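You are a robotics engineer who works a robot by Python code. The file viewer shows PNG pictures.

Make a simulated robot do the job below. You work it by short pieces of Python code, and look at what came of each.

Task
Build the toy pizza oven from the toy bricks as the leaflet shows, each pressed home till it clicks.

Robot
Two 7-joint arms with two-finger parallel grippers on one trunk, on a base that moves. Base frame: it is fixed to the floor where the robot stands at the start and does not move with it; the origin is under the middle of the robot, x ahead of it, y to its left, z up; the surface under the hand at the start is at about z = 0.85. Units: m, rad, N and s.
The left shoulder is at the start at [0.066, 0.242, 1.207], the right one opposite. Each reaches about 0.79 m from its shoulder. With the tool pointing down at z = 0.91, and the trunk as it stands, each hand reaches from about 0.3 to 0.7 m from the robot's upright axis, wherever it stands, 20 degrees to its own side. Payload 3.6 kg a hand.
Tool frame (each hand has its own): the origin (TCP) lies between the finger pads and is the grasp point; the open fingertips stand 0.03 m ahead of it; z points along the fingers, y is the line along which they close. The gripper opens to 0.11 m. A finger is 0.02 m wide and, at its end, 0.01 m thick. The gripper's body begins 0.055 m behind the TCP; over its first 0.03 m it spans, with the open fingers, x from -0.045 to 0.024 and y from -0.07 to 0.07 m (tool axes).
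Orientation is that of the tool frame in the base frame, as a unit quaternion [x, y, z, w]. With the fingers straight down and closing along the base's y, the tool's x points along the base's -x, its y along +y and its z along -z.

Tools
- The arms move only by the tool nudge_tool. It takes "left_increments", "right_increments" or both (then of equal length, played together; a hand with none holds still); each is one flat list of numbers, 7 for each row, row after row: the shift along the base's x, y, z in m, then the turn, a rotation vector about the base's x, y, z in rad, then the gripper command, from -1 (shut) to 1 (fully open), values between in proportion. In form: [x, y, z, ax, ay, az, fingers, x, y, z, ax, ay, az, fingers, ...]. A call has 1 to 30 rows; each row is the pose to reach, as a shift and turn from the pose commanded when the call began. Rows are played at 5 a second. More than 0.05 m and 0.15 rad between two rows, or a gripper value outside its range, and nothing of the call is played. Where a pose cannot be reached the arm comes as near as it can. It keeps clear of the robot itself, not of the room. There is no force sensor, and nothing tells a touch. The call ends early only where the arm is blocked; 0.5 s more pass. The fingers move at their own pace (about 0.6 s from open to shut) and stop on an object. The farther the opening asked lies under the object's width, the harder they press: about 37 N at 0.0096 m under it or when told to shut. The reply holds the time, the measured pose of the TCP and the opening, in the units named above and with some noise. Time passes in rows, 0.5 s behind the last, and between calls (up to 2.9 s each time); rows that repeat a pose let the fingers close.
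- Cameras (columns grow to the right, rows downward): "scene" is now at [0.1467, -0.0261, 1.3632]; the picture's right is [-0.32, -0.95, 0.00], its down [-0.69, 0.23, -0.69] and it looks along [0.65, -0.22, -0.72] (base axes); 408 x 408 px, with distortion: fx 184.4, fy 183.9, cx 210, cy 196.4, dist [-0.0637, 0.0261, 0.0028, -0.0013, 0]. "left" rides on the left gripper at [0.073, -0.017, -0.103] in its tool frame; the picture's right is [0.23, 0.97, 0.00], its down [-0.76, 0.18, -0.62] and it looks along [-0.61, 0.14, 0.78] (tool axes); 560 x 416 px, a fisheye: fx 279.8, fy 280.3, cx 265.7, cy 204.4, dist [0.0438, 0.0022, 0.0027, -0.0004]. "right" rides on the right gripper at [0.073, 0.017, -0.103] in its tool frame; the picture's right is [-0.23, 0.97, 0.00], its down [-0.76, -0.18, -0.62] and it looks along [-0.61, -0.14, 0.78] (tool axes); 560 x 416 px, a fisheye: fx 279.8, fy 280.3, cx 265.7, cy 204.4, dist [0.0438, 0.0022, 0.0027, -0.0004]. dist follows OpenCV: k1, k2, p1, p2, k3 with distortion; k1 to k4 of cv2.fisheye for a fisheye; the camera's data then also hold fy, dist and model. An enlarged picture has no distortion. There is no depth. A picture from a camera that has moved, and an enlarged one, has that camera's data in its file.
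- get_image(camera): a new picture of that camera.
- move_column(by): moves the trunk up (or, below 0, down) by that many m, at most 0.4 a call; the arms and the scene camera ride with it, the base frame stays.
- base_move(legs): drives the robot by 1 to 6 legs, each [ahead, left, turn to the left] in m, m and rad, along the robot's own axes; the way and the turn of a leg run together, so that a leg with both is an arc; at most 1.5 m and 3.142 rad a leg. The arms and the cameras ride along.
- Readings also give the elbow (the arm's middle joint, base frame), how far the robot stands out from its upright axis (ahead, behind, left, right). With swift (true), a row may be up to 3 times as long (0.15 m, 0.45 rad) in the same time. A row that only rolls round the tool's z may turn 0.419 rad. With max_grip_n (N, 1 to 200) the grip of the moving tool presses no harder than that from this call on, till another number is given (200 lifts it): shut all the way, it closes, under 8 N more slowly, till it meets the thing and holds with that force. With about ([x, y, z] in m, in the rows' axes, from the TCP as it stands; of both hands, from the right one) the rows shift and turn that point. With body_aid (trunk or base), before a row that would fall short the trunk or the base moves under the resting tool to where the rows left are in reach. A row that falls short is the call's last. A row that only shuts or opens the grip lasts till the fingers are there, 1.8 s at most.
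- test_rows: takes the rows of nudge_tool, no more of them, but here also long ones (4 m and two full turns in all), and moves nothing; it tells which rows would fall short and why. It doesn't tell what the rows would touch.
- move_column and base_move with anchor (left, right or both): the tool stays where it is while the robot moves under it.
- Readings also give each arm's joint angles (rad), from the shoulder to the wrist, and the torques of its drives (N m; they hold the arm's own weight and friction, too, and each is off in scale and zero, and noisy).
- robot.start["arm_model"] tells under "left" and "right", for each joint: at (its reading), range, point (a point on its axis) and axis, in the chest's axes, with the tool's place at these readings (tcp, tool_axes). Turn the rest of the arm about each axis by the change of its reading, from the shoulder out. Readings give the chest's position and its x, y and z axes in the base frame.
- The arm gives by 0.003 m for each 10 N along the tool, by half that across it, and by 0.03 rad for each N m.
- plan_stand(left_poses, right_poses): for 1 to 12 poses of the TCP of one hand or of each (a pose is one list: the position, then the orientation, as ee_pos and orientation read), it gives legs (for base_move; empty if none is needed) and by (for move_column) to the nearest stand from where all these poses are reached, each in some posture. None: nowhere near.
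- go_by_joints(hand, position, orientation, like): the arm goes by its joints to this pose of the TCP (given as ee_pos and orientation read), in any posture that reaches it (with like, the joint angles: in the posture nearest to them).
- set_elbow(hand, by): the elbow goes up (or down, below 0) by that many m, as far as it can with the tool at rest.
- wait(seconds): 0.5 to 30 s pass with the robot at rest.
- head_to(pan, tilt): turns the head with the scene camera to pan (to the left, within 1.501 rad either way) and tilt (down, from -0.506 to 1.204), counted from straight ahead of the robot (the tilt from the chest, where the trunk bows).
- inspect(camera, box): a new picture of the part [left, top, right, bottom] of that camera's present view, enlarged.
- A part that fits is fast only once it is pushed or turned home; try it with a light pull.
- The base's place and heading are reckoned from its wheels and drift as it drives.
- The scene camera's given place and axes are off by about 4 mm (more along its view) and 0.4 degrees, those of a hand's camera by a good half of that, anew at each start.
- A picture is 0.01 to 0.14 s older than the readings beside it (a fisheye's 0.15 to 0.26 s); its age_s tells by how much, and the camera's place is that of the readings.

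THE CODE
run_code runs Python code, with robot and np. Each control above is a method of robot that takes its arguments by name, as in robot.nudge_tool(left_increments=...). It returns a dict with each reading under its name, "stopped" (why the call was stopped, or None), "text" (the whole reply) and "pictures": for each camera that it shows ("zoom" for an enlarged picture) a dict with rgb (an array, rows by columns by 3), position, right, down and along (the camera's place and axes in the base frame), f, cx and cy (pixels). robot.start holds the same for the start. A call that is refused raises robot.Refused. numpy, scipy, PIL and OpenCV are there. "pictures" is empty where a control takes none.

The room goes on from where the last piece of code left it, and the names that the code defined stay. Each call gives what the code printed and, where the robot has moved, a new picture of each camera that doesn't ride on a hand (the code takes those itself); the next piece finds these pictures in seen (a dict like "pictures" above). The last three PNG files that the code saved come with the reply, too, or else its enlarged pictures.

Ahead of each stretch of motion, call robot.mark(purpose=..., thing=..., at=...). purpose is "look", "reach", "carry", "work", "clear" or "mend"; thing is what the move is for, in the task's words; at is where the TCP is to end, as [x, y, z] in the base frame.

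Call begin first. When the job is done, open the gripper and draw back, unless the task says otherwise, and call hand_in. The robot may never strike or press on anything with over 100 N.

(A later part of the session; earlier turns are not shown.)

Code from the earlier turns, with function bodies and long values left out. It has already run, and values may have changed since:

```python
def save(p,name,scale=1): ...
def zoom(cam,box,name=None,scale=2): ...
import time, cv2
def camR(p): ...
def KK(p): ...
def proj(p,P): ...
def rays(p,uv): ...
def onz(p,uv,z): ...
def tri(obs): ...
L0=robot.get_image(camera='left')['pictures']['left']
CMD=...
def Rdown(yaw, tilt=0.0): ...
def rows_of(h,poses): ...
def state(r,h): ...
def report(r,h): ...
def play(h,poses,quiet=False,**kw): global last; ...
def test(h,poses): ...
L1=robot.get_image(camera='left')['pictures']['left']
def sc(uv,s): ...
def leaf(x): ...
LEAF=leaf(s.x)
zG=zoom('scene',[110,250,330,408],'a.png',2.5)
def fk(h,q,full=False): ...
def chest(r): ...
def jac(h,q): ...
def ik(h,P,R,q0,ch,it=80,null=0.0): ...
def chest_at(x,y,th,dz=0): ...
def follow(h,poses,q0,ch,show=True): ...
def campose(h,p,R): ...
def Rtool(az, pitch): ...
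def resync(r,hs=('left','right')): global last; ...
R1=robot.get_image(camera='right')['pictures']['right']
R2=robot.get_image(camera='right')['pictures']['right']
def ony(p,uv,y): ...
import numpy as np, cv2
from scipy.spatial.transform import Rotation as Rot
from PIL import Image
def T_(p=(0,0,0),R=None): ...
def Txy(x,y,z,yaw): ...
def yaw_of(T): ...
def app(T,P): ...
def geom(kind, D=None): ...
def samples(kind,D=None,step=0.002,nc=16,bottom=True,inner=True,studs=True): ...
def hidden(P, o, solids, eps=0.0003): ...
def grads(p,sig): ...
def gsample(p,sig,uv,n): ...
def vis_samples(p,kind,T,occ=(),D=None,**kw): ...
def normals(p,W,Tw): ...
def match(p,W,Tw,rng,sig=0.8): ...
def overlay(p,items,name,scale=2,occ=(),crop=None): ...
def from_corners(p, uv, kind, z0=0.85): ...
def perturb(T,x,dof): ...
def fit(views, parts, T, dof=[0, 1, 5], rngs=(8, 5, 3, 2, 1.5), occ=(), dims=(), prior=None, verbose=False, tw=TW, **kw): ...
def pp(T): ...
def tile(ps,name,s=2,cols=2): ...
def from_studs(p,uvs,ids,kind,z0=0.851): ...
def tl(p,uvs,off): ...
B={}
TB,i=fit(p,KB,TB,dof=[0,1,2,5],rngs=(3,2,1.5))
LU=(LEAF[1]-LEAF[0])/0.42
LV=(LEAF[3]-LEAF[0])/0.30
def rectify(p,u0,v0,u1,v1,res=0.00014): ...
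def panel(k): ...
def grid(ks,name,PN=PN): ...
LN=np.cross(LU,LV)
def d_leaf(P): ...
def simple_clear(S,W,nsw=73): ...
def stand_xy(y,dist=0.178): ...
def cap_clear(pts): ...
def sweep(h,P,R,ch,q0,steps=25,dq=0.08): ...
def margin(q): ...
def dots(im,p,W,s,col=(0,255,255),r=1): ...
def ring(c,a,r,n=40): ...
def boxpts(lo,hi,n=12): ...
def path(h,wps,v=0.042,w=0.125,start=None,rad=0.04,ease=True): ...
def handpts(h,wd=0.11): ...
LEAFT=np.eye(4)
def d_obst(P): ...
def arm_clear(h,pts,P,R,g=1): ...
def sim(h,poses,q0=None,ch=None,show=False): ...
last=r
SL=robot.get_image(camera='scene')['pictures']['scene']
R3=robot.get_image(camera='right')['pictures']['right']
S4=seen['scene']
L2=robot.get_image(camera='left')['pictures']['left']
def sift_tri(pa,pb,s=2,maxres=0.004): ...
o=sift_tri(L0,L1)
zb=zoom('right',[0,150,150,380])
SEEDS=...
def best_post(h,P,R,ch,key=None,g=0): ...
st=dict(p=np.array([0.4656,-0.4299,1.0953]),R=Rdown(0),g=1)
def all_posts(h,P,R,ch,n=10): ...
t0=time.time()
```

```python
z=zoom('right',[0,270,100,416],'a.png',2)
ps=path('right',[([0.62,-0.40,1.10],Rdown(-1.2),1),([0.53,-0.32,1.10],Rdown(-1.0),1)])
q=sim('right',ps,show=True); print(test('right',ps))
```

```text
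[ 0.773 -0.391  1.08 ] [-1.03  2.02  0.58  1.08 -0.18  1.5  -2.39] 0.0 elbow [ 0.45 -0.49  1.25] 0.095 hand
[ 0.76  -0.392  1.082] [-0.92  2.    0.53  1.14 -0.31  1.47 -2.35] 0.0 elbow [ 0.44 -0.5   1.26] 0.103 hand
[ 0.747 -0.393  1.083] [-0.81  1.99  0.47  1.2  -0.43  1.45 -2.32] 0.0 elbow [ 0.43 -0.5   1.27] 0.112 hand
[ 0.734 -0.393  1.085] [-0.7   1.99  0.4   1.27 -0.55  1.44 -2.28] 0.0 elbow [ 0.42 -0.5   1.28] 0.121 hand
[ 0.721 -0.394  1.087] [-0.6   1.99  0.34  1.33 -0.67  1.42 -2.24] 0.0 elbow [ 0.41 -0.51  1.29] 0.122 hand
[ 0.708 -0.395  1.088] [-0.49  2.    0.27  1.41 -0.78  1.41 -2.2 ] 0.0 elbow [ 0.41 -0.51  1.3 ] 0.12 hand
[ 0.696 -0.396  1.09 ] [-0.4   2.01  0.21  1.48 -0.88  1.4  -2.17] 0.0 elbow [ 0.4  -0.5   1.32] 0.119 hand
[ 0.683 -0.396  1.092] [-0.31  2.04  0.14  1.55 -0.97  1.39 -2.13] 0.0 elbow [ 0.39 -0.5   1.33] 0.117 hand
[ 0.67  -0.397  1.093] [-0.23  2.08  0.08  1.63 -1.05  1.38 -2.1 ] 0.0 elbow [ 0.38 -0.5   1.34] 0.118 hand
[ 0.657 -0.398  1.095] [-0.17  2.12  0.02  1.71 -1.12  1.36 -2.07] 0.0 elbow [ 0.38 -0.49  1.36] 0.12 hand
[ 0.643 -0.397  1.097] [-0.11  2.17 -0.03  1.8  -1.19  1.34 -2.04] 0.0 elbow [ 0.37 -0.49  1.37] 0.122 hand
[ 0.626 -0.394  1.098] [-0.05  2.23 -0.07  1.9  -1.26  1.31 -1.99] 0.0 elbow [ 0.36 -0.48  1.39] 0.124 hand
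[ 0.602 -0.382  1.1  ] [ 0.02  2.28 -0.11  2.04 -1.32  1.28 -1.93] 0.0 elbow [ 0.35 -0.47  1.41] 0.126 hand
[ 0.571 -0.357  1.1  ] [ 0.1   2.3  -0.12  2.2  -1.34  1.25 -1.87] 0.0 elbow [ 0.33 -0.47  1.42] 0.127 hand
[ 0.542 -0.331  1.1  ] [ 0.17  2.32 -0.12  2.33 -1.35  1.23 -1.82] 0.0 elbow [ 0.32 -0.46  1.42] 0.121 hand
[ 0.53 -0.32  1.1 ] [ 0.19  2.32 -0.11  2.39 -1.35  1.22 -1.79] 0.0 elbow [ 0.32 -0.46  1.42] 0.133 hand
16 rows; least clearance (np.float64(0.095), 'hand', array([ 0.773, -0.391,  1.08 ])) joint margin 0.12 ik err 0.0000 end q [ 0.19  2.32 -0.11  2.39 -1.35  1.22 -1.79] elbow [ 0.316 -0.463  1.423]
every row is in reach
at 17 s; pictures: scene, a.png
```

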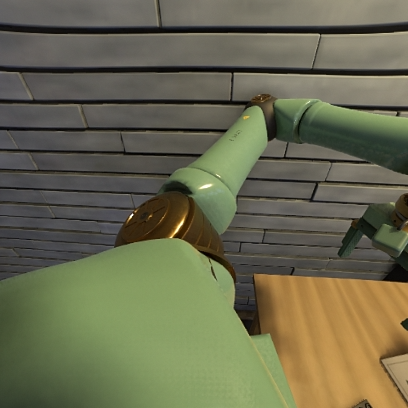

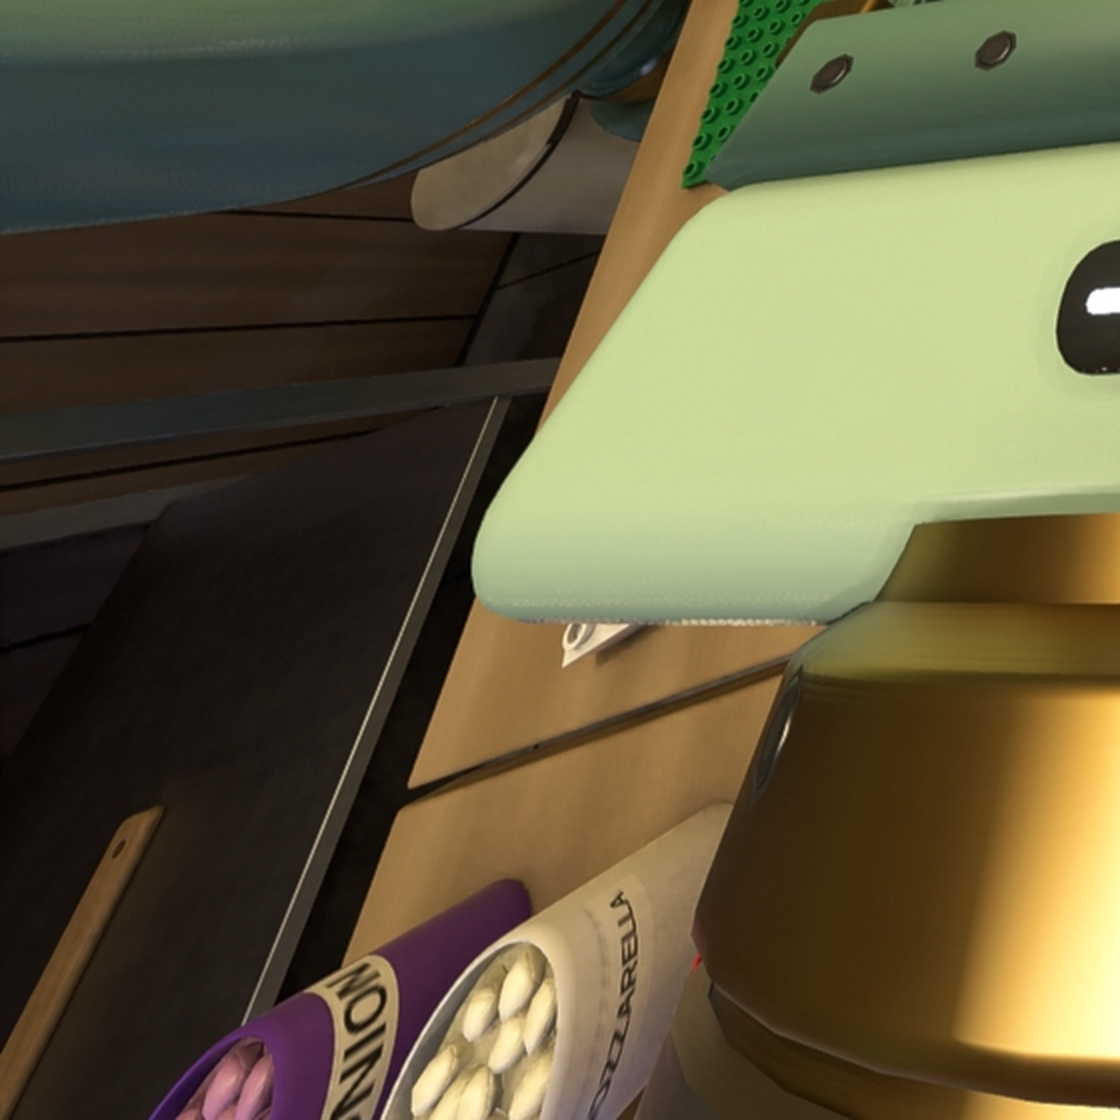

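```python
zr=z
for zz in (0,0.2,0.4): print(zz,onz(zr,sc([[555,372],[500,398],[250,1010],[460,360],[520,235]],2),zz)[:,:2].ravel())
o=sift_tri(R1,R3,3); print(o[(o[:,4]<60)&(o[:,5]>280)])
robot.mark(purpose='clear',thing='right hand, to rest',at=[0.53,-0.32,1.10])
r=play('right',ps)
robot.mark(purpose='look',thing='room to turn',at=[0.53,-0.32,1.10])
r=robot.head_to(pan=-1.5,tilt=0.55); last=r
SR=robot.get_image(camera='scene')['pictures']['scene']; save(SR,'a.png',2.5)
R4=robot.get_image(camera='right')['pictures']['right']; save(R4,'b.png',2)
```

```text
0 [-0.8302  0.0897 -0.9388  0.0961 -1.0383 -0.4956 -1.0633  0.2103 -1.018   0.4203]
0.2 [-0.5587 -0.0053 -0.6488  0.     -0.7314 -0.4911 -0.7522  0.0948 -0.7146  0.2691]
0.4 [-0.2872 -0.1003 -0.3589 -0.0961 -0.4246 -0.4866 -0.441  -0.0207 -0.4111  0.1179]
[[ -0.857    0.2492   0.1198   0.0008  18.5632 299.806 ]
 [ -0.6605   0.045    0.2808   0.0006  19.3127 320.7989]
 [ -0.798    0.1822   0.1664   0.0017  19.3202 306.1034]
 [ -0.6385   0.0547   0.2751   0.0004  21.6095 317.3385]
 [ -0.4067   0.0312   0.3866   0.0011  25.1135 304.2434]
 [ -0.6424  -0.0039   0.2234   0.0006  32.4591 327.1602]
 [ -0.5432  -0.0428   0.278    0.0023  35.1809 327.9789]
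 [ -0.8109  -0.0545   0.1148   0.0019  37.3303 343.6308]
 [ -0.3745  -0.1823   0.4117   0.0009  38.209  347.9176]]
right t 20.7 pos [ 0.5294 -0.3194  1.1004] err mm [-0.6  0.6  0.4] rot err [-0.0045  0.0002 -0.0016] w 0.1102 stopped None
at 24 s; pictures: scene, a.png, b.png
```

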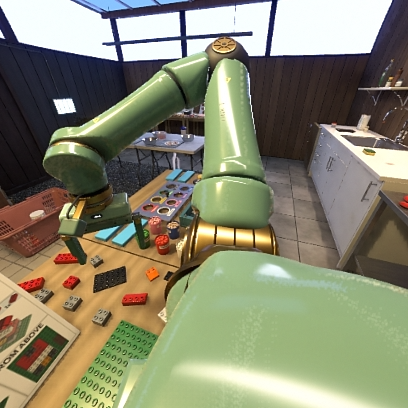

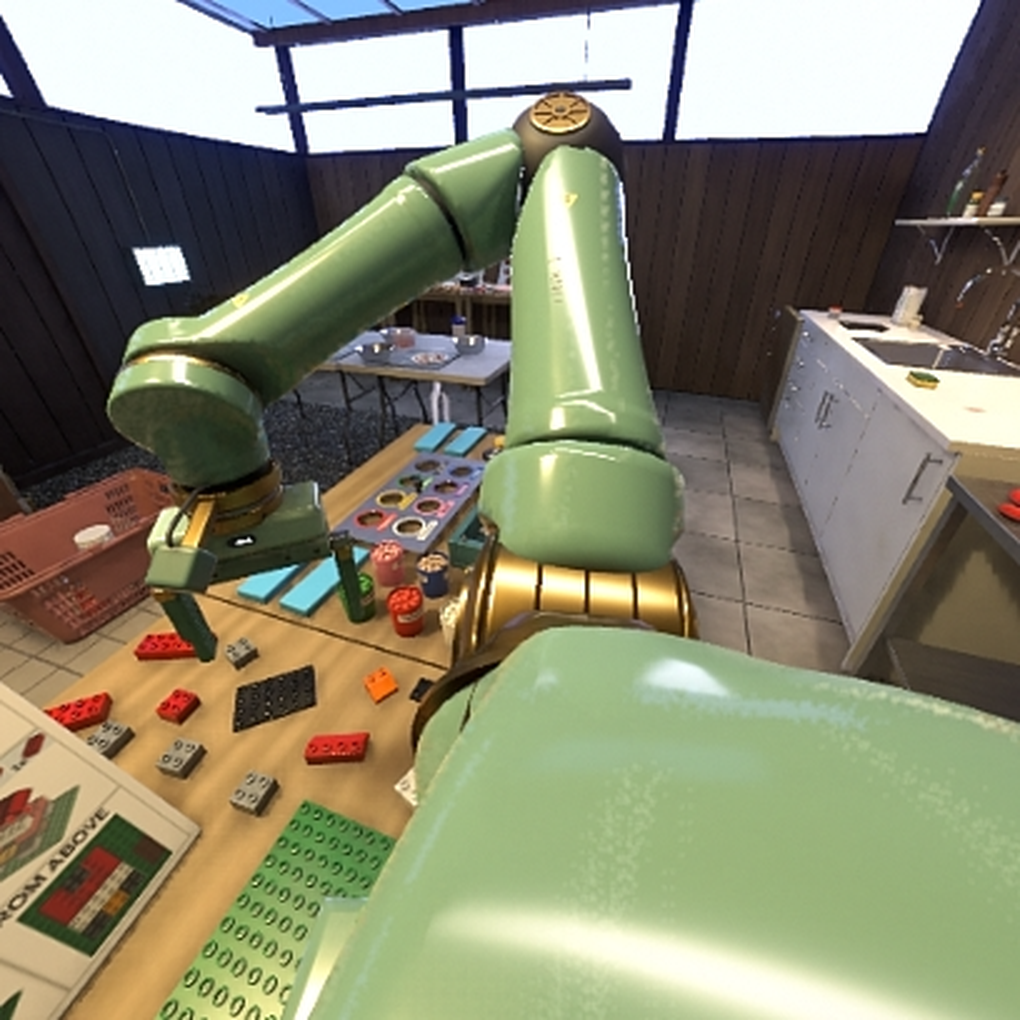

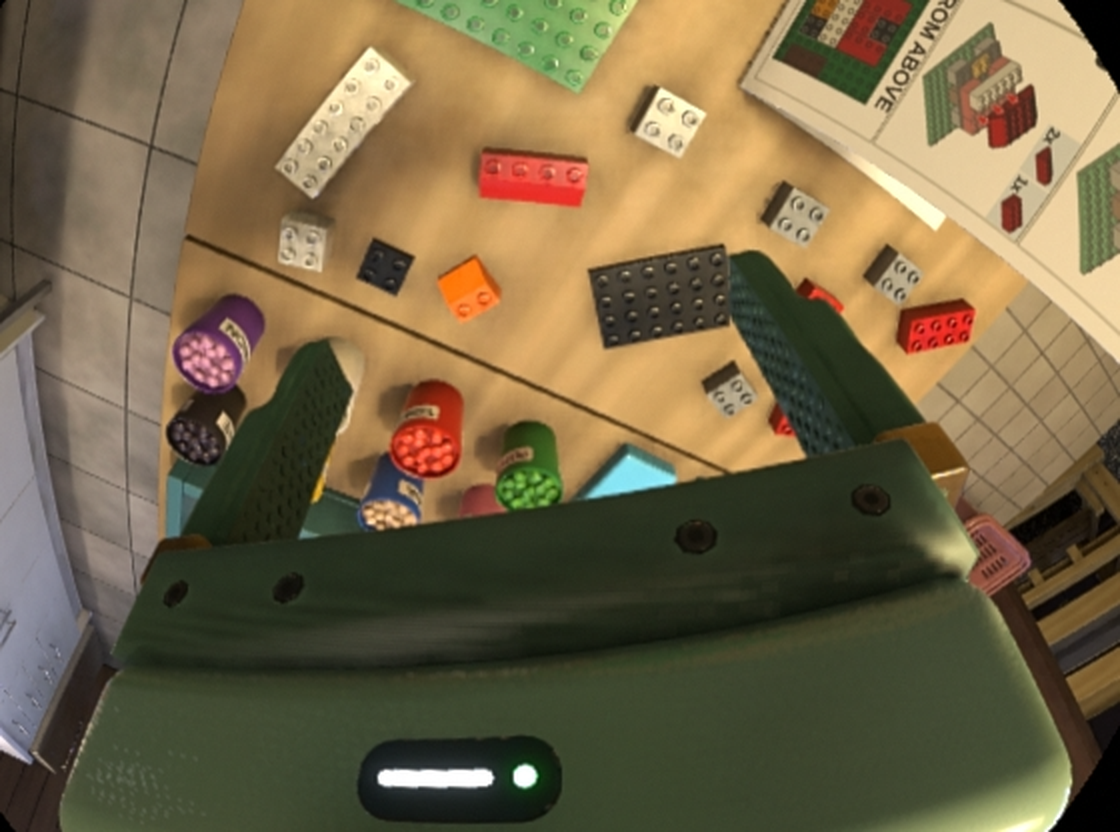

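```python
print('leg foot',onz(SR,sc([[846,668]],2.5),0),'counter far',onz(SR,sc([[775,440]],2.5),0))
print('R4 leg',onz(R4,sc([[45,285]],2),0))
for zz in (0.8,0.9): print(zz,onz(SR,sc([[948,478],[1015,555]],2.5),zz))
print('our table legs',onz(zG,sc([[660,525],[712,515]],2.5),0))
```

```text
leg foot [[-0.7029 -1.3059  0.    ]] counter far [[-1.0333 -3.336   0.    ]]
R4 leg [[-0.6853 -1.1929  0.    ]]
0.8 [[-0.6823 -1.2933  0.8   ]
 [-0.6134 -0.9543  0.8   ]]
0.9 [[-0.5192 -1.0878  0.9   ]
 [-0.4621 -0.8064  0.9   ]]
our table legs [[ 0.3544 -0.4013  0.    ]
 [ 0.3417 -0.4799  0.    ]]
at 24 s; pictures: none, as the robot has not moved
```

```python
robot.mark(purpose='reach',thing='brown 2x6 brick',at=[0.45,-0.37,1.27])
r=robot.base_move(legs=[[-0.003,-0.024,0.0],[0,0,-1.496]]); print(r['text']); resync(r)
if not r['stopped']:
    r=robot.move_column(by=0.15); print(r['text']); resync(r)
    r=robot.head_to(pan=0.9,tilt=1.05); last=r
L3=robot.get_image(camera='left')['pictures']['left']; save(L3,'a.png',2)
```

```text
t: 28.0
left_ee_pos: [0.4379, -0.3764, 1.1229]
left_orientation: [0.662, 0.75, 0.002, -0.001]
left_gripper_width: 0.1098
left_joint angles: [2.162, 0.887, -1.744, 2.166, -1.836, 1.909, -2.503]
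left_joint torques: [9.26, -1.32, 6.33, -2.65, 0.15, -0.12, -0.02]
left_elbow: [0.6877, -0.2284, 1.3032]
right_ee_pos: [-0.1143, -0.3724, 1.0994]
right_orientation: [0.955, 0.298, 0.0, -0.002]
right_gripper_width: 0.1102
right_joint angles: [0.197, 2.288, -0.089, 2.389, -1.382, 1.269, -1.787]
right_joint torques: [4.3, 6.0, 3.53, -1.8, 0.02, 0.03, 0.01]
right_elbow: [-0.276, -0.1615, 1.413]
trunk travel left (down, up): [-0.325, 0.438]
robot x, y, heading: [0.1946, -0.0249, -1.445]
stands out: [0.438, 0.302, 0.531, 0.557]
chest position: [0.1985, -0.07, 1.2114]
chest axes: [[0.123, -0.9843, -0.1263], [0.9923, 0.124, 0.0002], [0.0155, -0.1253, 0.992]]
head pan, tilt: [-1.499, 0.548]
t: 30.4
left_ee_pos: [0.4389, -0.3761, 1.2713]
left_orientation: [0.661, 0.75, 0.0, -0.002]
left_gripper_width: 0.1098
left_joint angles: [2.021, 0.845, -1.728, 2.044, -1.885, 1.934, -2.588]
left_joint torques: [10.32, -1.15, 6.74, -2.8, 0.27, -0.04, -0.07]
left_elbow: [0.6777, -0.209, 1.4483]
right_ee_pos: [-0.1137, -0.3715, 1.2501]
right_orientation: [0.955, 0.298, 0.0, 0.0]
right_gripper_width: 0.1102
right_joint angles: [-0.042, 2.218, 0.058, 2.286, -1.452, 1.344, -1.778]
right_joint torques: [6.62, 6.06, 4.22, -1.87, 0.03, 0.09, -0.07]
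right_elbow: [-0.2822, -0.1602, 1.5502]
trunk travel left (down, up): [-0.475, 0.288]
robot x, y, heading: [0.1946, -0.0249, -1.444]
stands out: [0.437, 0.302, 0.522, 0.569]
chest position: [0.1939, -0.038, 1.3612]
chest axes: [[0.1248, -0.9915, -0.037], [0.9922, 0.1249, 0.0001], [0.0045, -0.0367, 0.9993]]
head pan, tilt: [-1.499, 0.548]
at 33 s; pictures: scene, a.png
```

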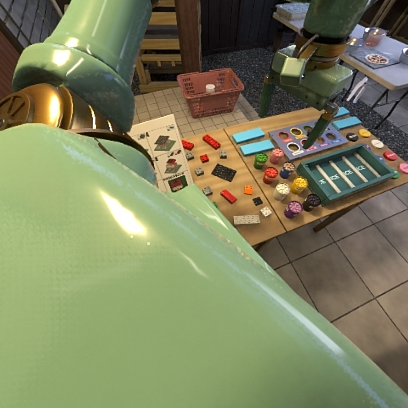

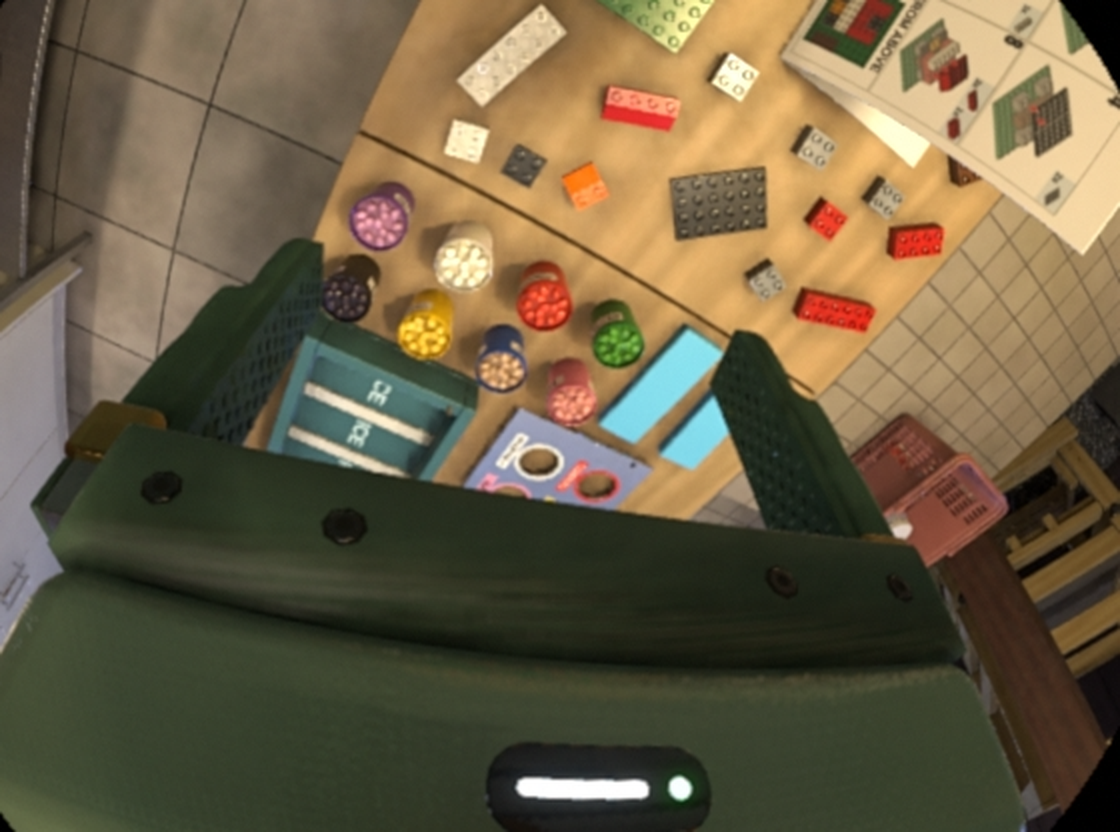

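```python
def raw(cam): return robot.get_image(camera=cam)['pictures'][cam]
def zoom_at(cam,W,pr=None,pad=6,name=None,minsize=None):
    pr=pr or raw(cam); uv=proj(pr,W); H_,W_=pr['rgb'].shape[:2]
    lo=uv.min(0)-pad; hi=uv.max(0)+pad; c=(lo+hi)/2; s=max((hi-lo).max(),minsize or (94 if cam!='scene' else 68)); s=min(s,H_)
    x0=int(np.clip(c[0]-s/2,0,W_-s)); y0=int(np.clip(c[1]-s/2,0,H_-s))
    return zoom(cam,[x0,y0,int(x0+s),int(y0+s)],name)
def corners(kind,T):
    E=geom(kind)[0]; return app(T,np.array([e for ab in E for e in ab]))
def score(p,W,Tw,sig):
    uv,n=normals(p,W,Tw); return np.sqrt(gsample(p,sig,uv,n)).mean()
def coarse(p,parts,T,span=0.015,step=0.002,yaws=(-0.03,-0.015,0,0.015,0.03),sig=1.2,occ=(),zs=(0,),**kw):
    Ps=[];Ts=[]
    for k,(kind,Tl) in enumerate(parts):
        P,Tt,Ty,ok=vis_samples(p,kind,T@Tl,list(occ)+[(kk,T@tl) for j,(kk,tl) in enumerate(parts) if j!=k],**kw); ok&=(Ty!=2)&(Ty!=4)
        Ps.append(app(Tl,P[ok])); Ts.append(Tt[ok]@Tl[:3,:3].T)
    P=np.vstack(Ps);Tt=np.vstack(Ts)
    if len(P)>500: i=np.random.default_rng(0).choice(len(P),500,replace=False); P,Tt=P[i],Tt[i]
    g=np.arange(-span,span+1e-9,step); best=(-1,None)
    for yw in yaws:
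      for dz in zs:
        T1=perturb(T,[dz*1000,yw*100],[2,5]); W=app(T1,P); _,n=normals(p,W,Tt@T1[:3,:3].T)
        D=np.array([[a,b,0] for a in g for b in g]); uv=proj(p,(W[None]+D[:,None]).reshape(-1,3)).reshape(len(D),-1,2)
        s=np.sqrt(gsample(p,sig,uv,np.broadcast_to(n,uv.shape))).mean(1); k=s.argmax()
        if s[k]>best[0]: T2=T1.copy(); T2[:3,3]+=D[k]; best=(s[k],T2)
    return best[1],best[0]
def hand_occ(h,r=None,wd=None):
    r=r or last; p,R,w=state(r,h); w=w if wd is None else wd; Tt=T_(p,R); out=[]
    for s in (1,-1): out.append(('box',Tt@T_((0,s*(w/2+0.007),-0.0125)),np.array([0.0125,0.0095,0.0445])))
    out.append(('box',Tt@T_((-0.0105,0,-0.083)),np.array([0.036,0.072,0.031])))
    return out
def leaf_occ():
    Rm=np.c_[LU,LV,LN]; return [('box',LEAFT@T_(LEAF.mean(0),Rm),np.array([0.213,0.153,0.004]))]
def shift_world(G):
    global TB,LEAFT
    for n in B: B[n]=(B[n][0],G@B[n][1])
    TB=G@TB; LEAFT=G@LEAFT
names=['white26','white22','blk22','orange','slopeR','g4','blkR','g3','g2','red22','g1','red24','red26']
C=T_((0.62,-0.35,0.851)); parts=[(B[n][0],np.linalg.inv(C)@B[n][1]) for n in names]
C1,s=coarse(L3,parts,C,span=0.03,step=0.002,yaws=np.arange(-0.05,0.051,0.0125),sig=1.0,studs=False); print(pp(C1),s)
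zs=[zoom_at('left',np.vstack([corners(B[n][0],C1@np.linalg.inv(C)@B[n][1]) for n in g]),L3) for g in (['white26','white22','blk22','orange'],['slopeR','g4','blkR'],['g3','g2','g1','red24','red26'])]
C2,i=fit(zs,parts,C1,dof=[0,1,2,5],rngs=(6,4,3,2,2)); print(pp(C2),i)
G=C2@np.linalg.inv(C)
tile([overlay(z,[(k,C2@t) for k,t in parts],None) for z in zs],'a.png',612)
```

```text
[0.6080 -0.3580 0.8510] yaw -0.0250 tilt [0.0000 0.0000] 0.30464614914546995
[0.6077 -0.3580 0.8548] yaw -0.0198 tilt [0.0000 0.0000] {'n': 5098, 'of': 5521, 'inl': 0.57, 'med': 0.53}
at 33 s; pictures: a.png
```

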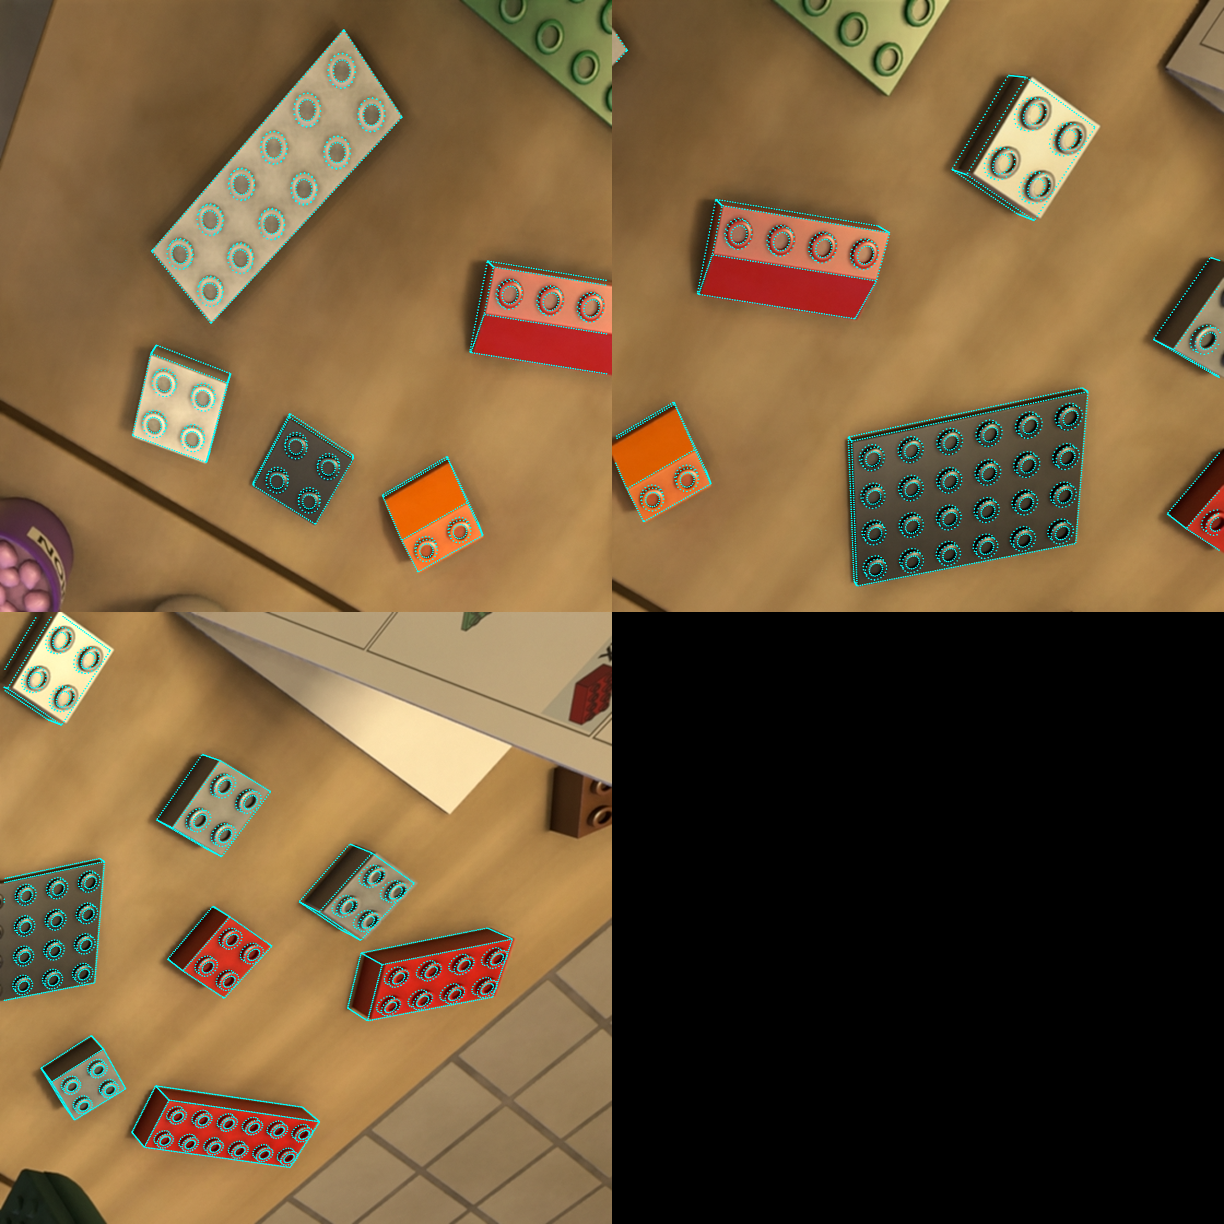

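```python
G[2,3]=0; shift_world(G)
print('leaflet corners px',proj(L3,app(LEAFT,LEAF))*2)
def campose(p): 
    T=np.eye(4); T[:3,:3]=camR(p).T; T[:3,3]=p['position']; return T
# nominal mount from many readings
Xs=[]
for k in range(8):
    r=robot.get_image(camera='left'); p=r['pictures']['left']
    if k==0: print(r.keys())
    Xs.append(campose(p))
print(np.array([x[:3,3] for x in Xs])); print(np.array([Rot.from_matrix(x[:3,:3]@Xs[0][:3,:3].T).as_rotvec() for x in Xs]))
pL,RL,wL=state(last,'left'); Tt=T_(pL,RL); print(np.linalg.inv(Tt)@Xs[0])
ims=[]
for s in (1,-1):
    W=app(Tt,boxpts([-0.01,s*wL/2,0.0],[0.01,s*(wL/2+0.01),0.03],25))
    z=zoom_at('left',W); im=cv2.resize(z['rgb'],None,fx=2,fy=2,interpolation=cv2.INTER_CUBIC); im=(255*(im/255.)**0.6).astype(np.uint8); dots(im,z,W,2); Image.fromarray(im).save('a.png' if s==1 else 'b.png')
```

```text
leaflet corners px [[ 986.7602 -267.6963]
 [ 775.878    56.5781]
 [1075.145   255.4937]
 [1329.0947 -168.7141]]
dict_keys(['stopped', 'text', 'taken', 'pictures'])
[[ 0.4116 -0.3068  1.375 ]
 [ 0.4116 -0.3068  1.375 ]
 [ 0.4116 -0.3068  1.375 ]
 [ 0.4116 -0.3068  1.375 ]
 [ 0.4116 -0.3068  1.375 ]
 [ 0.4116 -0.3068  1.375 ]
 [ 0.4116 -0.3068  1.375 ]
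 [ 0.4116 -0.3068  1.375 ]]
[[0. 0. 0.]
 [0. 0. 0.]
 [0. 0. 0.]
 [0. 0. 0.]
 [0. 0. 0.]
 [0. 0. 0.]
 [0. 0. 0.]
 [0. 0. 0.]]
[[ 0.2255 -0.7614 -0.6077  0.0713]
 [ 0.9742  0.1758  0.1413 -0.018 ]
 [-0.0008 -0.624   0.7815 -0.1022]
 [ 0.      0.      0.      1.    ]]
at 33 s; pictures: a.png, b.png
```

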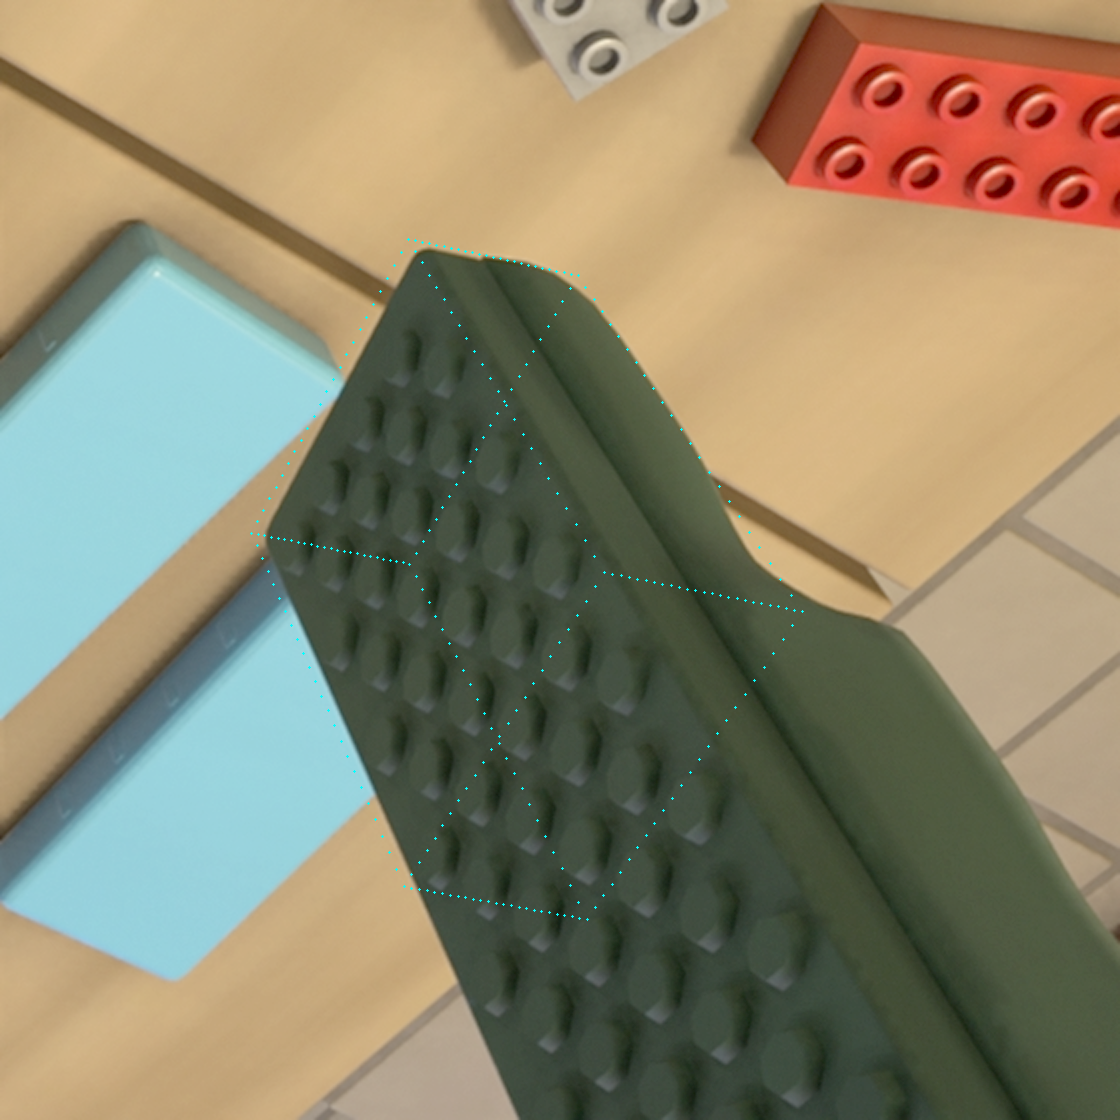

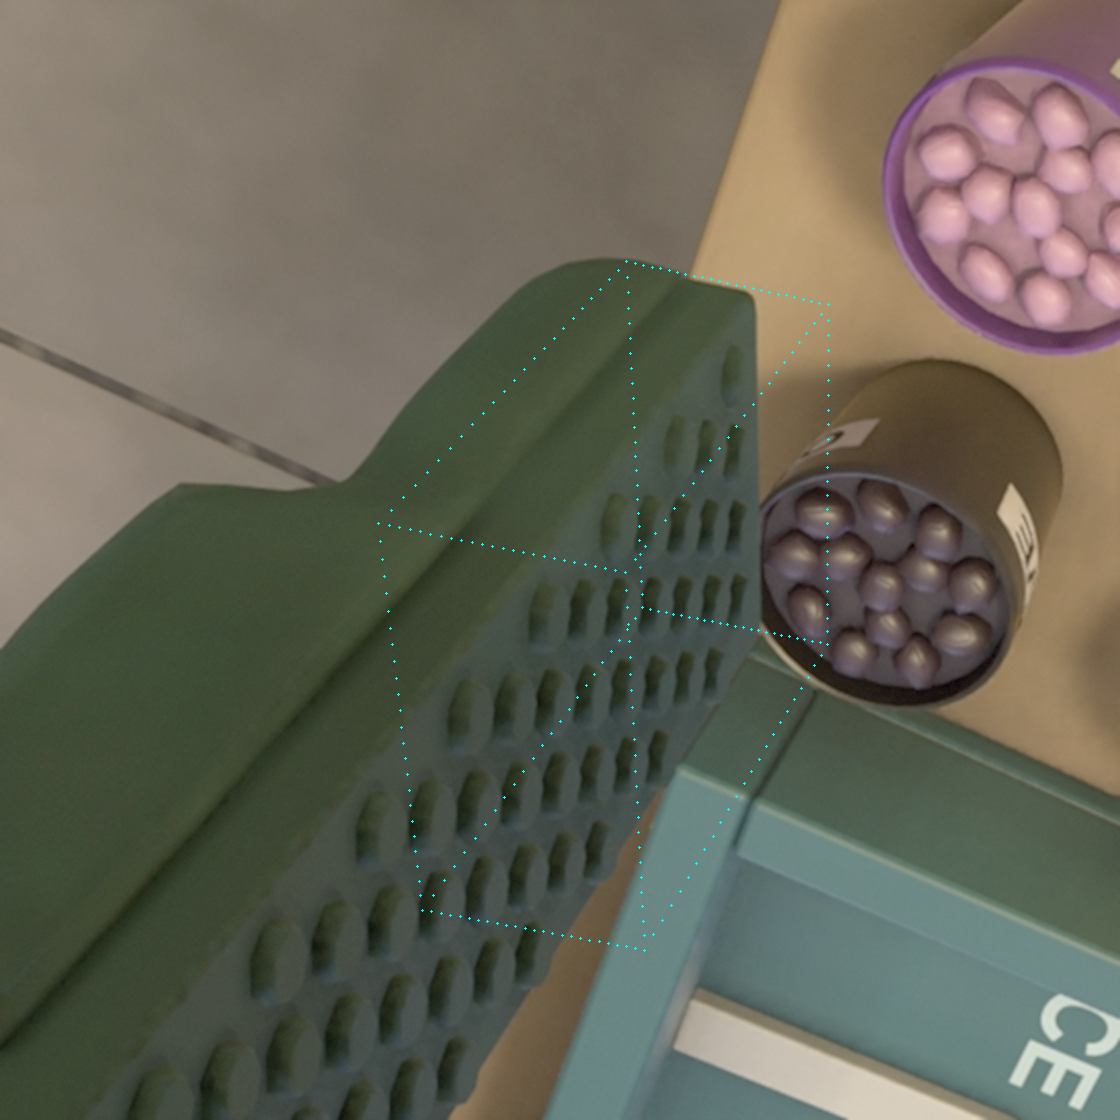

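```python
X_,e=tri([(L3,sc([1087,253],2)),(R2,sc([360,86],2))]); print(X_,e,app(LEAFT,LEAF))
print(onz(L3,sc([[1087,253]],2),1.116),onz(L3,sc([[783,58]],2),0.858))
Pb=B['brown26'][1][:3,3]; yb=yaw_of(B['brown26'][1]); print(Pb,yb,pp(TB))
for yw in (yb,yb+np.pi):
    ps=path('left',[([0.70,-0.30,1.22],Rdown(-1.445+(yw+1.445)*0.5),0.5),(Pb+[0,0,0.32],Rdown(yw),0.1),(Pb+[0,0,0.12],None,None),(Pb+[0,0,0.041],None,None)])
    q=sim('left',ps,show=yw==yb)
```

```text
[ 0.7804 -0.2522  1.1145] [np.float64(0.00037270313032944813), np.float64(0.00037270313032956555)] [[ 0.6698  0.1747  0.856 ]
 [ 0.6203 -0.2424  0.856 ]
 [ 0.7684 -0.2599  1.1163]
 [ 0.8179  0.1572  1.1163]]
[[ 0.7776 -0.2527  1.116 ]] [[ 0.6256 -0.2402  0.858 ]]
[ 0.8873 -0.2041  0.851 ] 0.8271384669306058 [0.4727 -0.1909 0.8509] yaw -1.7610 tilt [-0.0000 -0.0000]
[ 0.456 -0.371  1.268] [ 2.02  0.9  -1.74  2.06 -1.9   1.94 -2.56] 0.0 elbow [ 0.69 -0.2   1.44] 0.26 hand
[ 0.484 -0.363  1.263] [ 2.03  0.99 -1.76  2.09 -1.93  1.95 -2.5 ] 0.0 elbow [ 0.7  -0.17  1.44] 0.237 hand
[ 0.511 -0.355  1.257] [ 2.04  1.08 -1.78  2.11 -1.96  1.97 -2.46] 0.0 elbow [ 0.72 -0.15  1.43] 0.214 hand
[ 0.539 -0.347  1.252] [ 2.05  1.17 -1.81  2.11 -1.99  2.   -2.43] 0.0 elbow [ 0.73 -0.13  1.42] 0.192 hand
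[ 0.567 -0.339  1.246] [ 2.06  1.25 -1.83  2.11 -2.03  2.02 -2.41] 0.0 elbow [ 0.74 -0.11  1.41] 0.171 hand
[ 0.595 -0.331  1.241] [ 2.07  1.33 -1.85  2.1  -2.08  2.05 -2.39] 0.0 elbow [ 0.74 -0.08  1.4 ] 0.15 hand
[ 0.623 -0.322  1.235] [ 2.08  1.4  -1.87  2.08 -2.12  2.07 -2.37] 0.0 elbow [ 0.75 -0.06  1.39] 0.134 hand
[ 0.651 -0.314  1.23 ] [ 2.08  1.47 -1.88  2.04 -2.17  2.1  -2.36] 0.0 elbow [ 0.75 -0.04  1.38] 0.113 hand
[ 0.678 -0.306  1.224] [ 2.09  1.53 -1.89  2.   -2.21  2.12 -2.34] 0.0 elbow [ 0.75 -0.03  1.37] 0.095 hand
[ 0.703 -0.297  1.219] [ 2.09  1.58 -1.89  1.96 -2.25  2.13 -2.32] 0.0 elbow [ 0.75 -0.01  1.36] 0.081 hand
[ 0.725 -0.287  1.214] [ 2.09  1.62 -1.89  1.93 -2.28  2.14 -2.28] 0.0 elbow [ 0.75 -0.    1.36] 0.07 hand
[ 0.745 -0.277  1.208] [ 2.09  1.66 -1.89  1.89 -2.31  2.15 -2.24] 0.0 elbow [0.75 0.01 1.35] 0.061 hand
[ 0.765 -0.267  1.203] [ 2.08  1.7  -1.89  1.85 -2.33  2.15 -2.2 ] 0.0 elbow [0.75 0.02 1.35] 0.054 hand
[ 0.785 -0.257  1.198] [ 2.08  1.73 -1.89  1.8  -2.35  2.15 -2.15] 0.0 elbow [0.74 0.03 1.34] 0.048 hand
[ 0.805 -0.246  1.193] [ 2.09  1.75 -1.9   1.75 -2.37  2.14 -2.1 ] 0.0 elbow [0.74 0.03 1.34] 0.043 hand
[ 0.825 -0.236  1.187] [ 2.09  1.77 -1.9   1.69 -2.38  2.13 -2.05] 0.0 elbow [0.74 0.04 1.34] 0.042 hand
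[ 0.845 -0.226  1.182] [ 2.09  1.78 -1.91  1.63 -2.39  2.12 -2.  ] 0.0 elbow [0.74 0.04 1.33] 0.047 hand
[ 0.865 -0.216  1.175] [ 2.1   1.79 -1.93  1.56 -2.39  2.1  -1.94] 0.0 elbow [0.74 0.04 1.33] 0.055 hand
[ 0.884 -0.206  1.152] [ 2.13  1.8  -2.    1.48 -2.35  2.   -1.85] 0.0 elbow [0.74 0.04 1.33] 0.064 hand
[ 0.887 -0.204  1.112] [ 2.16  1.8  -2.15  1.45 -2.26  1.83 -1.76] 0.0 elbow [0.74 0.04 1.32] 0.062 hand
[ 0.887 -0.204  1.071] [ 2.19  1.78 -2.32  1.41 -2.16  1.65 -1.68] 0.0001 elbow [0.74 0.04 1.32] 0.039 hand
[ 0.887 -0.204  1.031] [ 2.25  1.74 -2.54  1.35 -2.01  1.45 -1.61] 0.0 elbow [0.74 0.03 1.32] 0.038 hand
[ 0.887 -0.204  0.99 ] [ 1.95  1.58 -2.56  1.27 -1.66  1.11 -1.54] 0.0 elbow [ 0.75 -0.01  1.34] 0.049 hand
[ 0.887 -0.204  0.949] [ 1.68  1.43 -2.56  1.17 -1.31  0.87 -1.58] 0.0 elbow [ 0.75 -0.05  1.34] 0.059 hand
[ 0.887 -0.204  0.908] [ 1.41  1.29 -2.52  1.03 -0.97  0.74 -1.71] 0.0 elbow [ 0.74 -0.08  1.32] 0.044 hand
[ 0.887 -0.204  0.892] [ 1.3   1.25 -2.47  0.96 -0.87  0.72 -1.77] 0.0 elbow [ 0.74 -0.09  1.3 ] 0.038 hand
26 rows; least clearance (np.float64(0.038), 'hand', array([ 0.887, -0.204,  1.031])) joint margin 0.00 ik err 0.0001 end q [ 1.3   1.25 -2.47  0.96 -0.87  0.72 -1.77] elbow [ 0.737 -0.094  1.303]
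51 rows; least clearance (np.float64(0.025), 'hand', array([ 0.887, -0.204,  1.032])) joint margin 0.00 ik err 0.0001 end q [ 1.3   1.25 -2.47  0.96 -0.87  0.72  1.37] elbow [ 0.737 -0.094  1.304]
at 33 s; pictures: none, as the robot has not moved
```

```python
LEAFT=T_((0.009,0.005,0))@LEAFT
ps=path('left',[([0.70,-0.31,1.23],Rdown(-0.3),0.5),(Pb+[0.012,-0.01,0.33],Rdown(yb),0.0,0.06),(Pb+[0.012,-0.003,0.17],None,None),(Pb+[0,0,0.115],None,None)])
q=sim('left',ps); print(test('left',ps))
CAL=[dict(stand=0,pics=zs)]
robot.mark(purpose='reach',thing='brown 2x6 brick',at=list(Pb+[0,0,0.04]))
r=play('left',ps); print(r['left_joint angles'],r['left_elbow'],r['chest position'])
L4=raw('left'); save(L4,'a.png',2)
```

```text
24 rows; least clearance (np.float64(0.041), 'hand', array([ 0.898, -0.207,  1.023])) joint margin 0.00 ik err 0.0000 end q [ 1.78  1.49 -2.57  1.22 -1.45  0.96 -1.55] elbow [ 0.749 -0.032  1.344]
every row is in reach
left t 38.9 pos [ 0.8861 -0.2027  0.9665] err mm [-1.1961  1.3682  0.5   ] rot err [ 0.0018  0.0008 -0.0037] w 0.0548 stopped None
[1.763, 1.517, -2.508, 1.237, -1.51, 0.99, -1.543] [0.7488, -0.0245, 1.3385] [0.1948, -0.0385, 1.3595]
at 39 s; pictures: scene, a.png
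```

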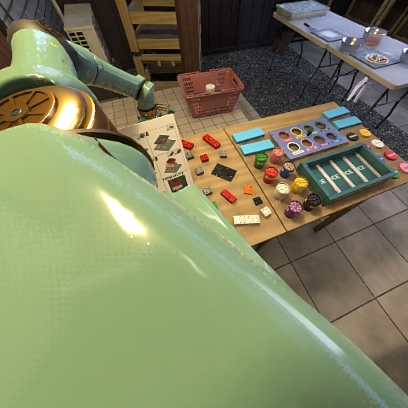

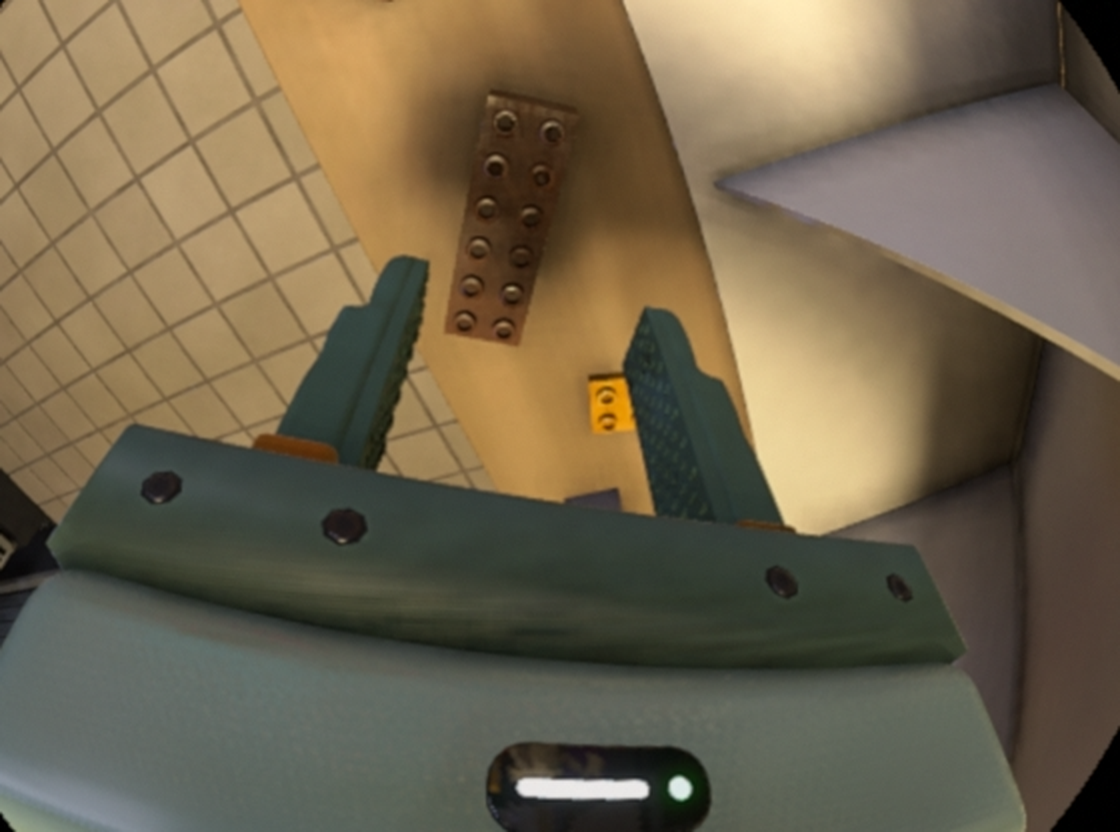

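```python
MOUNT=[]
def log_mount(r,p,h='left'):
    pL,RL,_=state(r,h); X=np.linalg.inv(T_(pL,RL))@campose(p); MOUNT.append(X); return X
MOUNT.append(np.linalg.inv(T_(robot.start['left_ee_pos'],Rot.from_quat(robot.start['left_orientation'])))@campose(L0))
MOUNT.append(np.linalg.inv(T_([0.3792,0.2007,1.123],Rot.from_quat([-0.001,1,0,0])))@campose(L1))
MOUNT.append(np.linalg.inv(T_([0.5538,0.2333,1.1225],Rot.from_quat([-0.044,0.999,0,-0.001])))@campose(L2))
MOUNT.append(np.linalg.inv(T_([0.4389,-0.3761,1.2713],Rot.from_quat([0.661,0.75,0,-0.002])))@campose(L3))
log_mount(last,L4)
def mount():
    R=Rot.from_matrix(np.array([m[:3,:3] for m in MOUNT])).mean(); return T_(np.mean([m[:3,3] for m in MOUNT],0),R)
XN=mount(); print(XN); print(np.array([np.r_[(m[:3,3]-XN[:3,3])*1000,Rot.from_matrix(m[:3,:3]@XN[:3,:3].T).as_rotvec()*1000] for m in MOUNT]))
XN[:3,3]=[0.073,-0.017,-0.103]
def toolpose(p): return campose(p)@np.linalg.inv(XN)
Tt=toolpose(L4); print('tool from cam',Tt[:3,3],'cmd',CMD['left']['p'],(Rot.from_matrix(Tt[:3,:3])*CMD['left']['R'].inv()).as_rotvec())
k,T=B['brown26']; oc=hand_occ('left')
T1,s=coarse(L4,[(k,np.eye(4))],T,span=0.012,step=0.001,yaws=(-0.02,0,0.02),sig=0.8,occ=oc)
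z=zoom_at('left',corners(k,T1),L4)
T2,i=fit(z,k,T1,dof=[0,1,2,5],occ=oc); print(pp(T),pp(T2),i)
T3,i=fit(z,k,T2,dof=[0,1,2,3,4,5],occ=oc,rngs=(3,2,1.5)); print(pp(T3),i)
overlay(z,[(k,T2)],'a.png',2,occ=oc);
```

```text
[[ 0.2271 -0.7607 -0.6081  0.0738]
 [ 0.9739  0.1773  0.142  -0.0177]
 [-0.0002 -0.6244  0.7811 -0.103 ]
 [ 0.      0.      0.      1.    ]]
[[ 0.215   1.7285 -0.104  -0.3031  1.0489 -0.0039]
 [ 0.6198 -0.6707 -0.304   1.6065  0.5774  0.4736]
 [-0.2165 -0.6288  0.0412  0.5269 -1.3477 -1.2069]
 [-1.3251 -0.9695 -0.4379 -1.7594 -0.8097  1.6276]
 [ 0.7069  0.5406  0.8047 -0.0709  0.5311 -0.8904]]
tool from cam [ 0.8851 -0.2039  0.9657] cmd [ 0.8873 -0.2041  0.966 ] [ 0.0015  0.0012 -0.0028]
[0.8873 -0.2041 0.8510] yaw 0.8271 tilt [0.0000 0.0000] [0.8914 -0.2111 0.8544] yaw 0.8238 tilt [0.0000 0.0000] {'n': 321, 'of': 473, 'inl': 0.46, 'med': 0.48}
[0.8915 -0.2114 0.8546] yaw 0.8240 tilt [-0.0136 -0.0063] {'n': 325, 'of': 474, 'inl': 0.49, 'med': 0.45}
at 39 s; pictures: a.png
```

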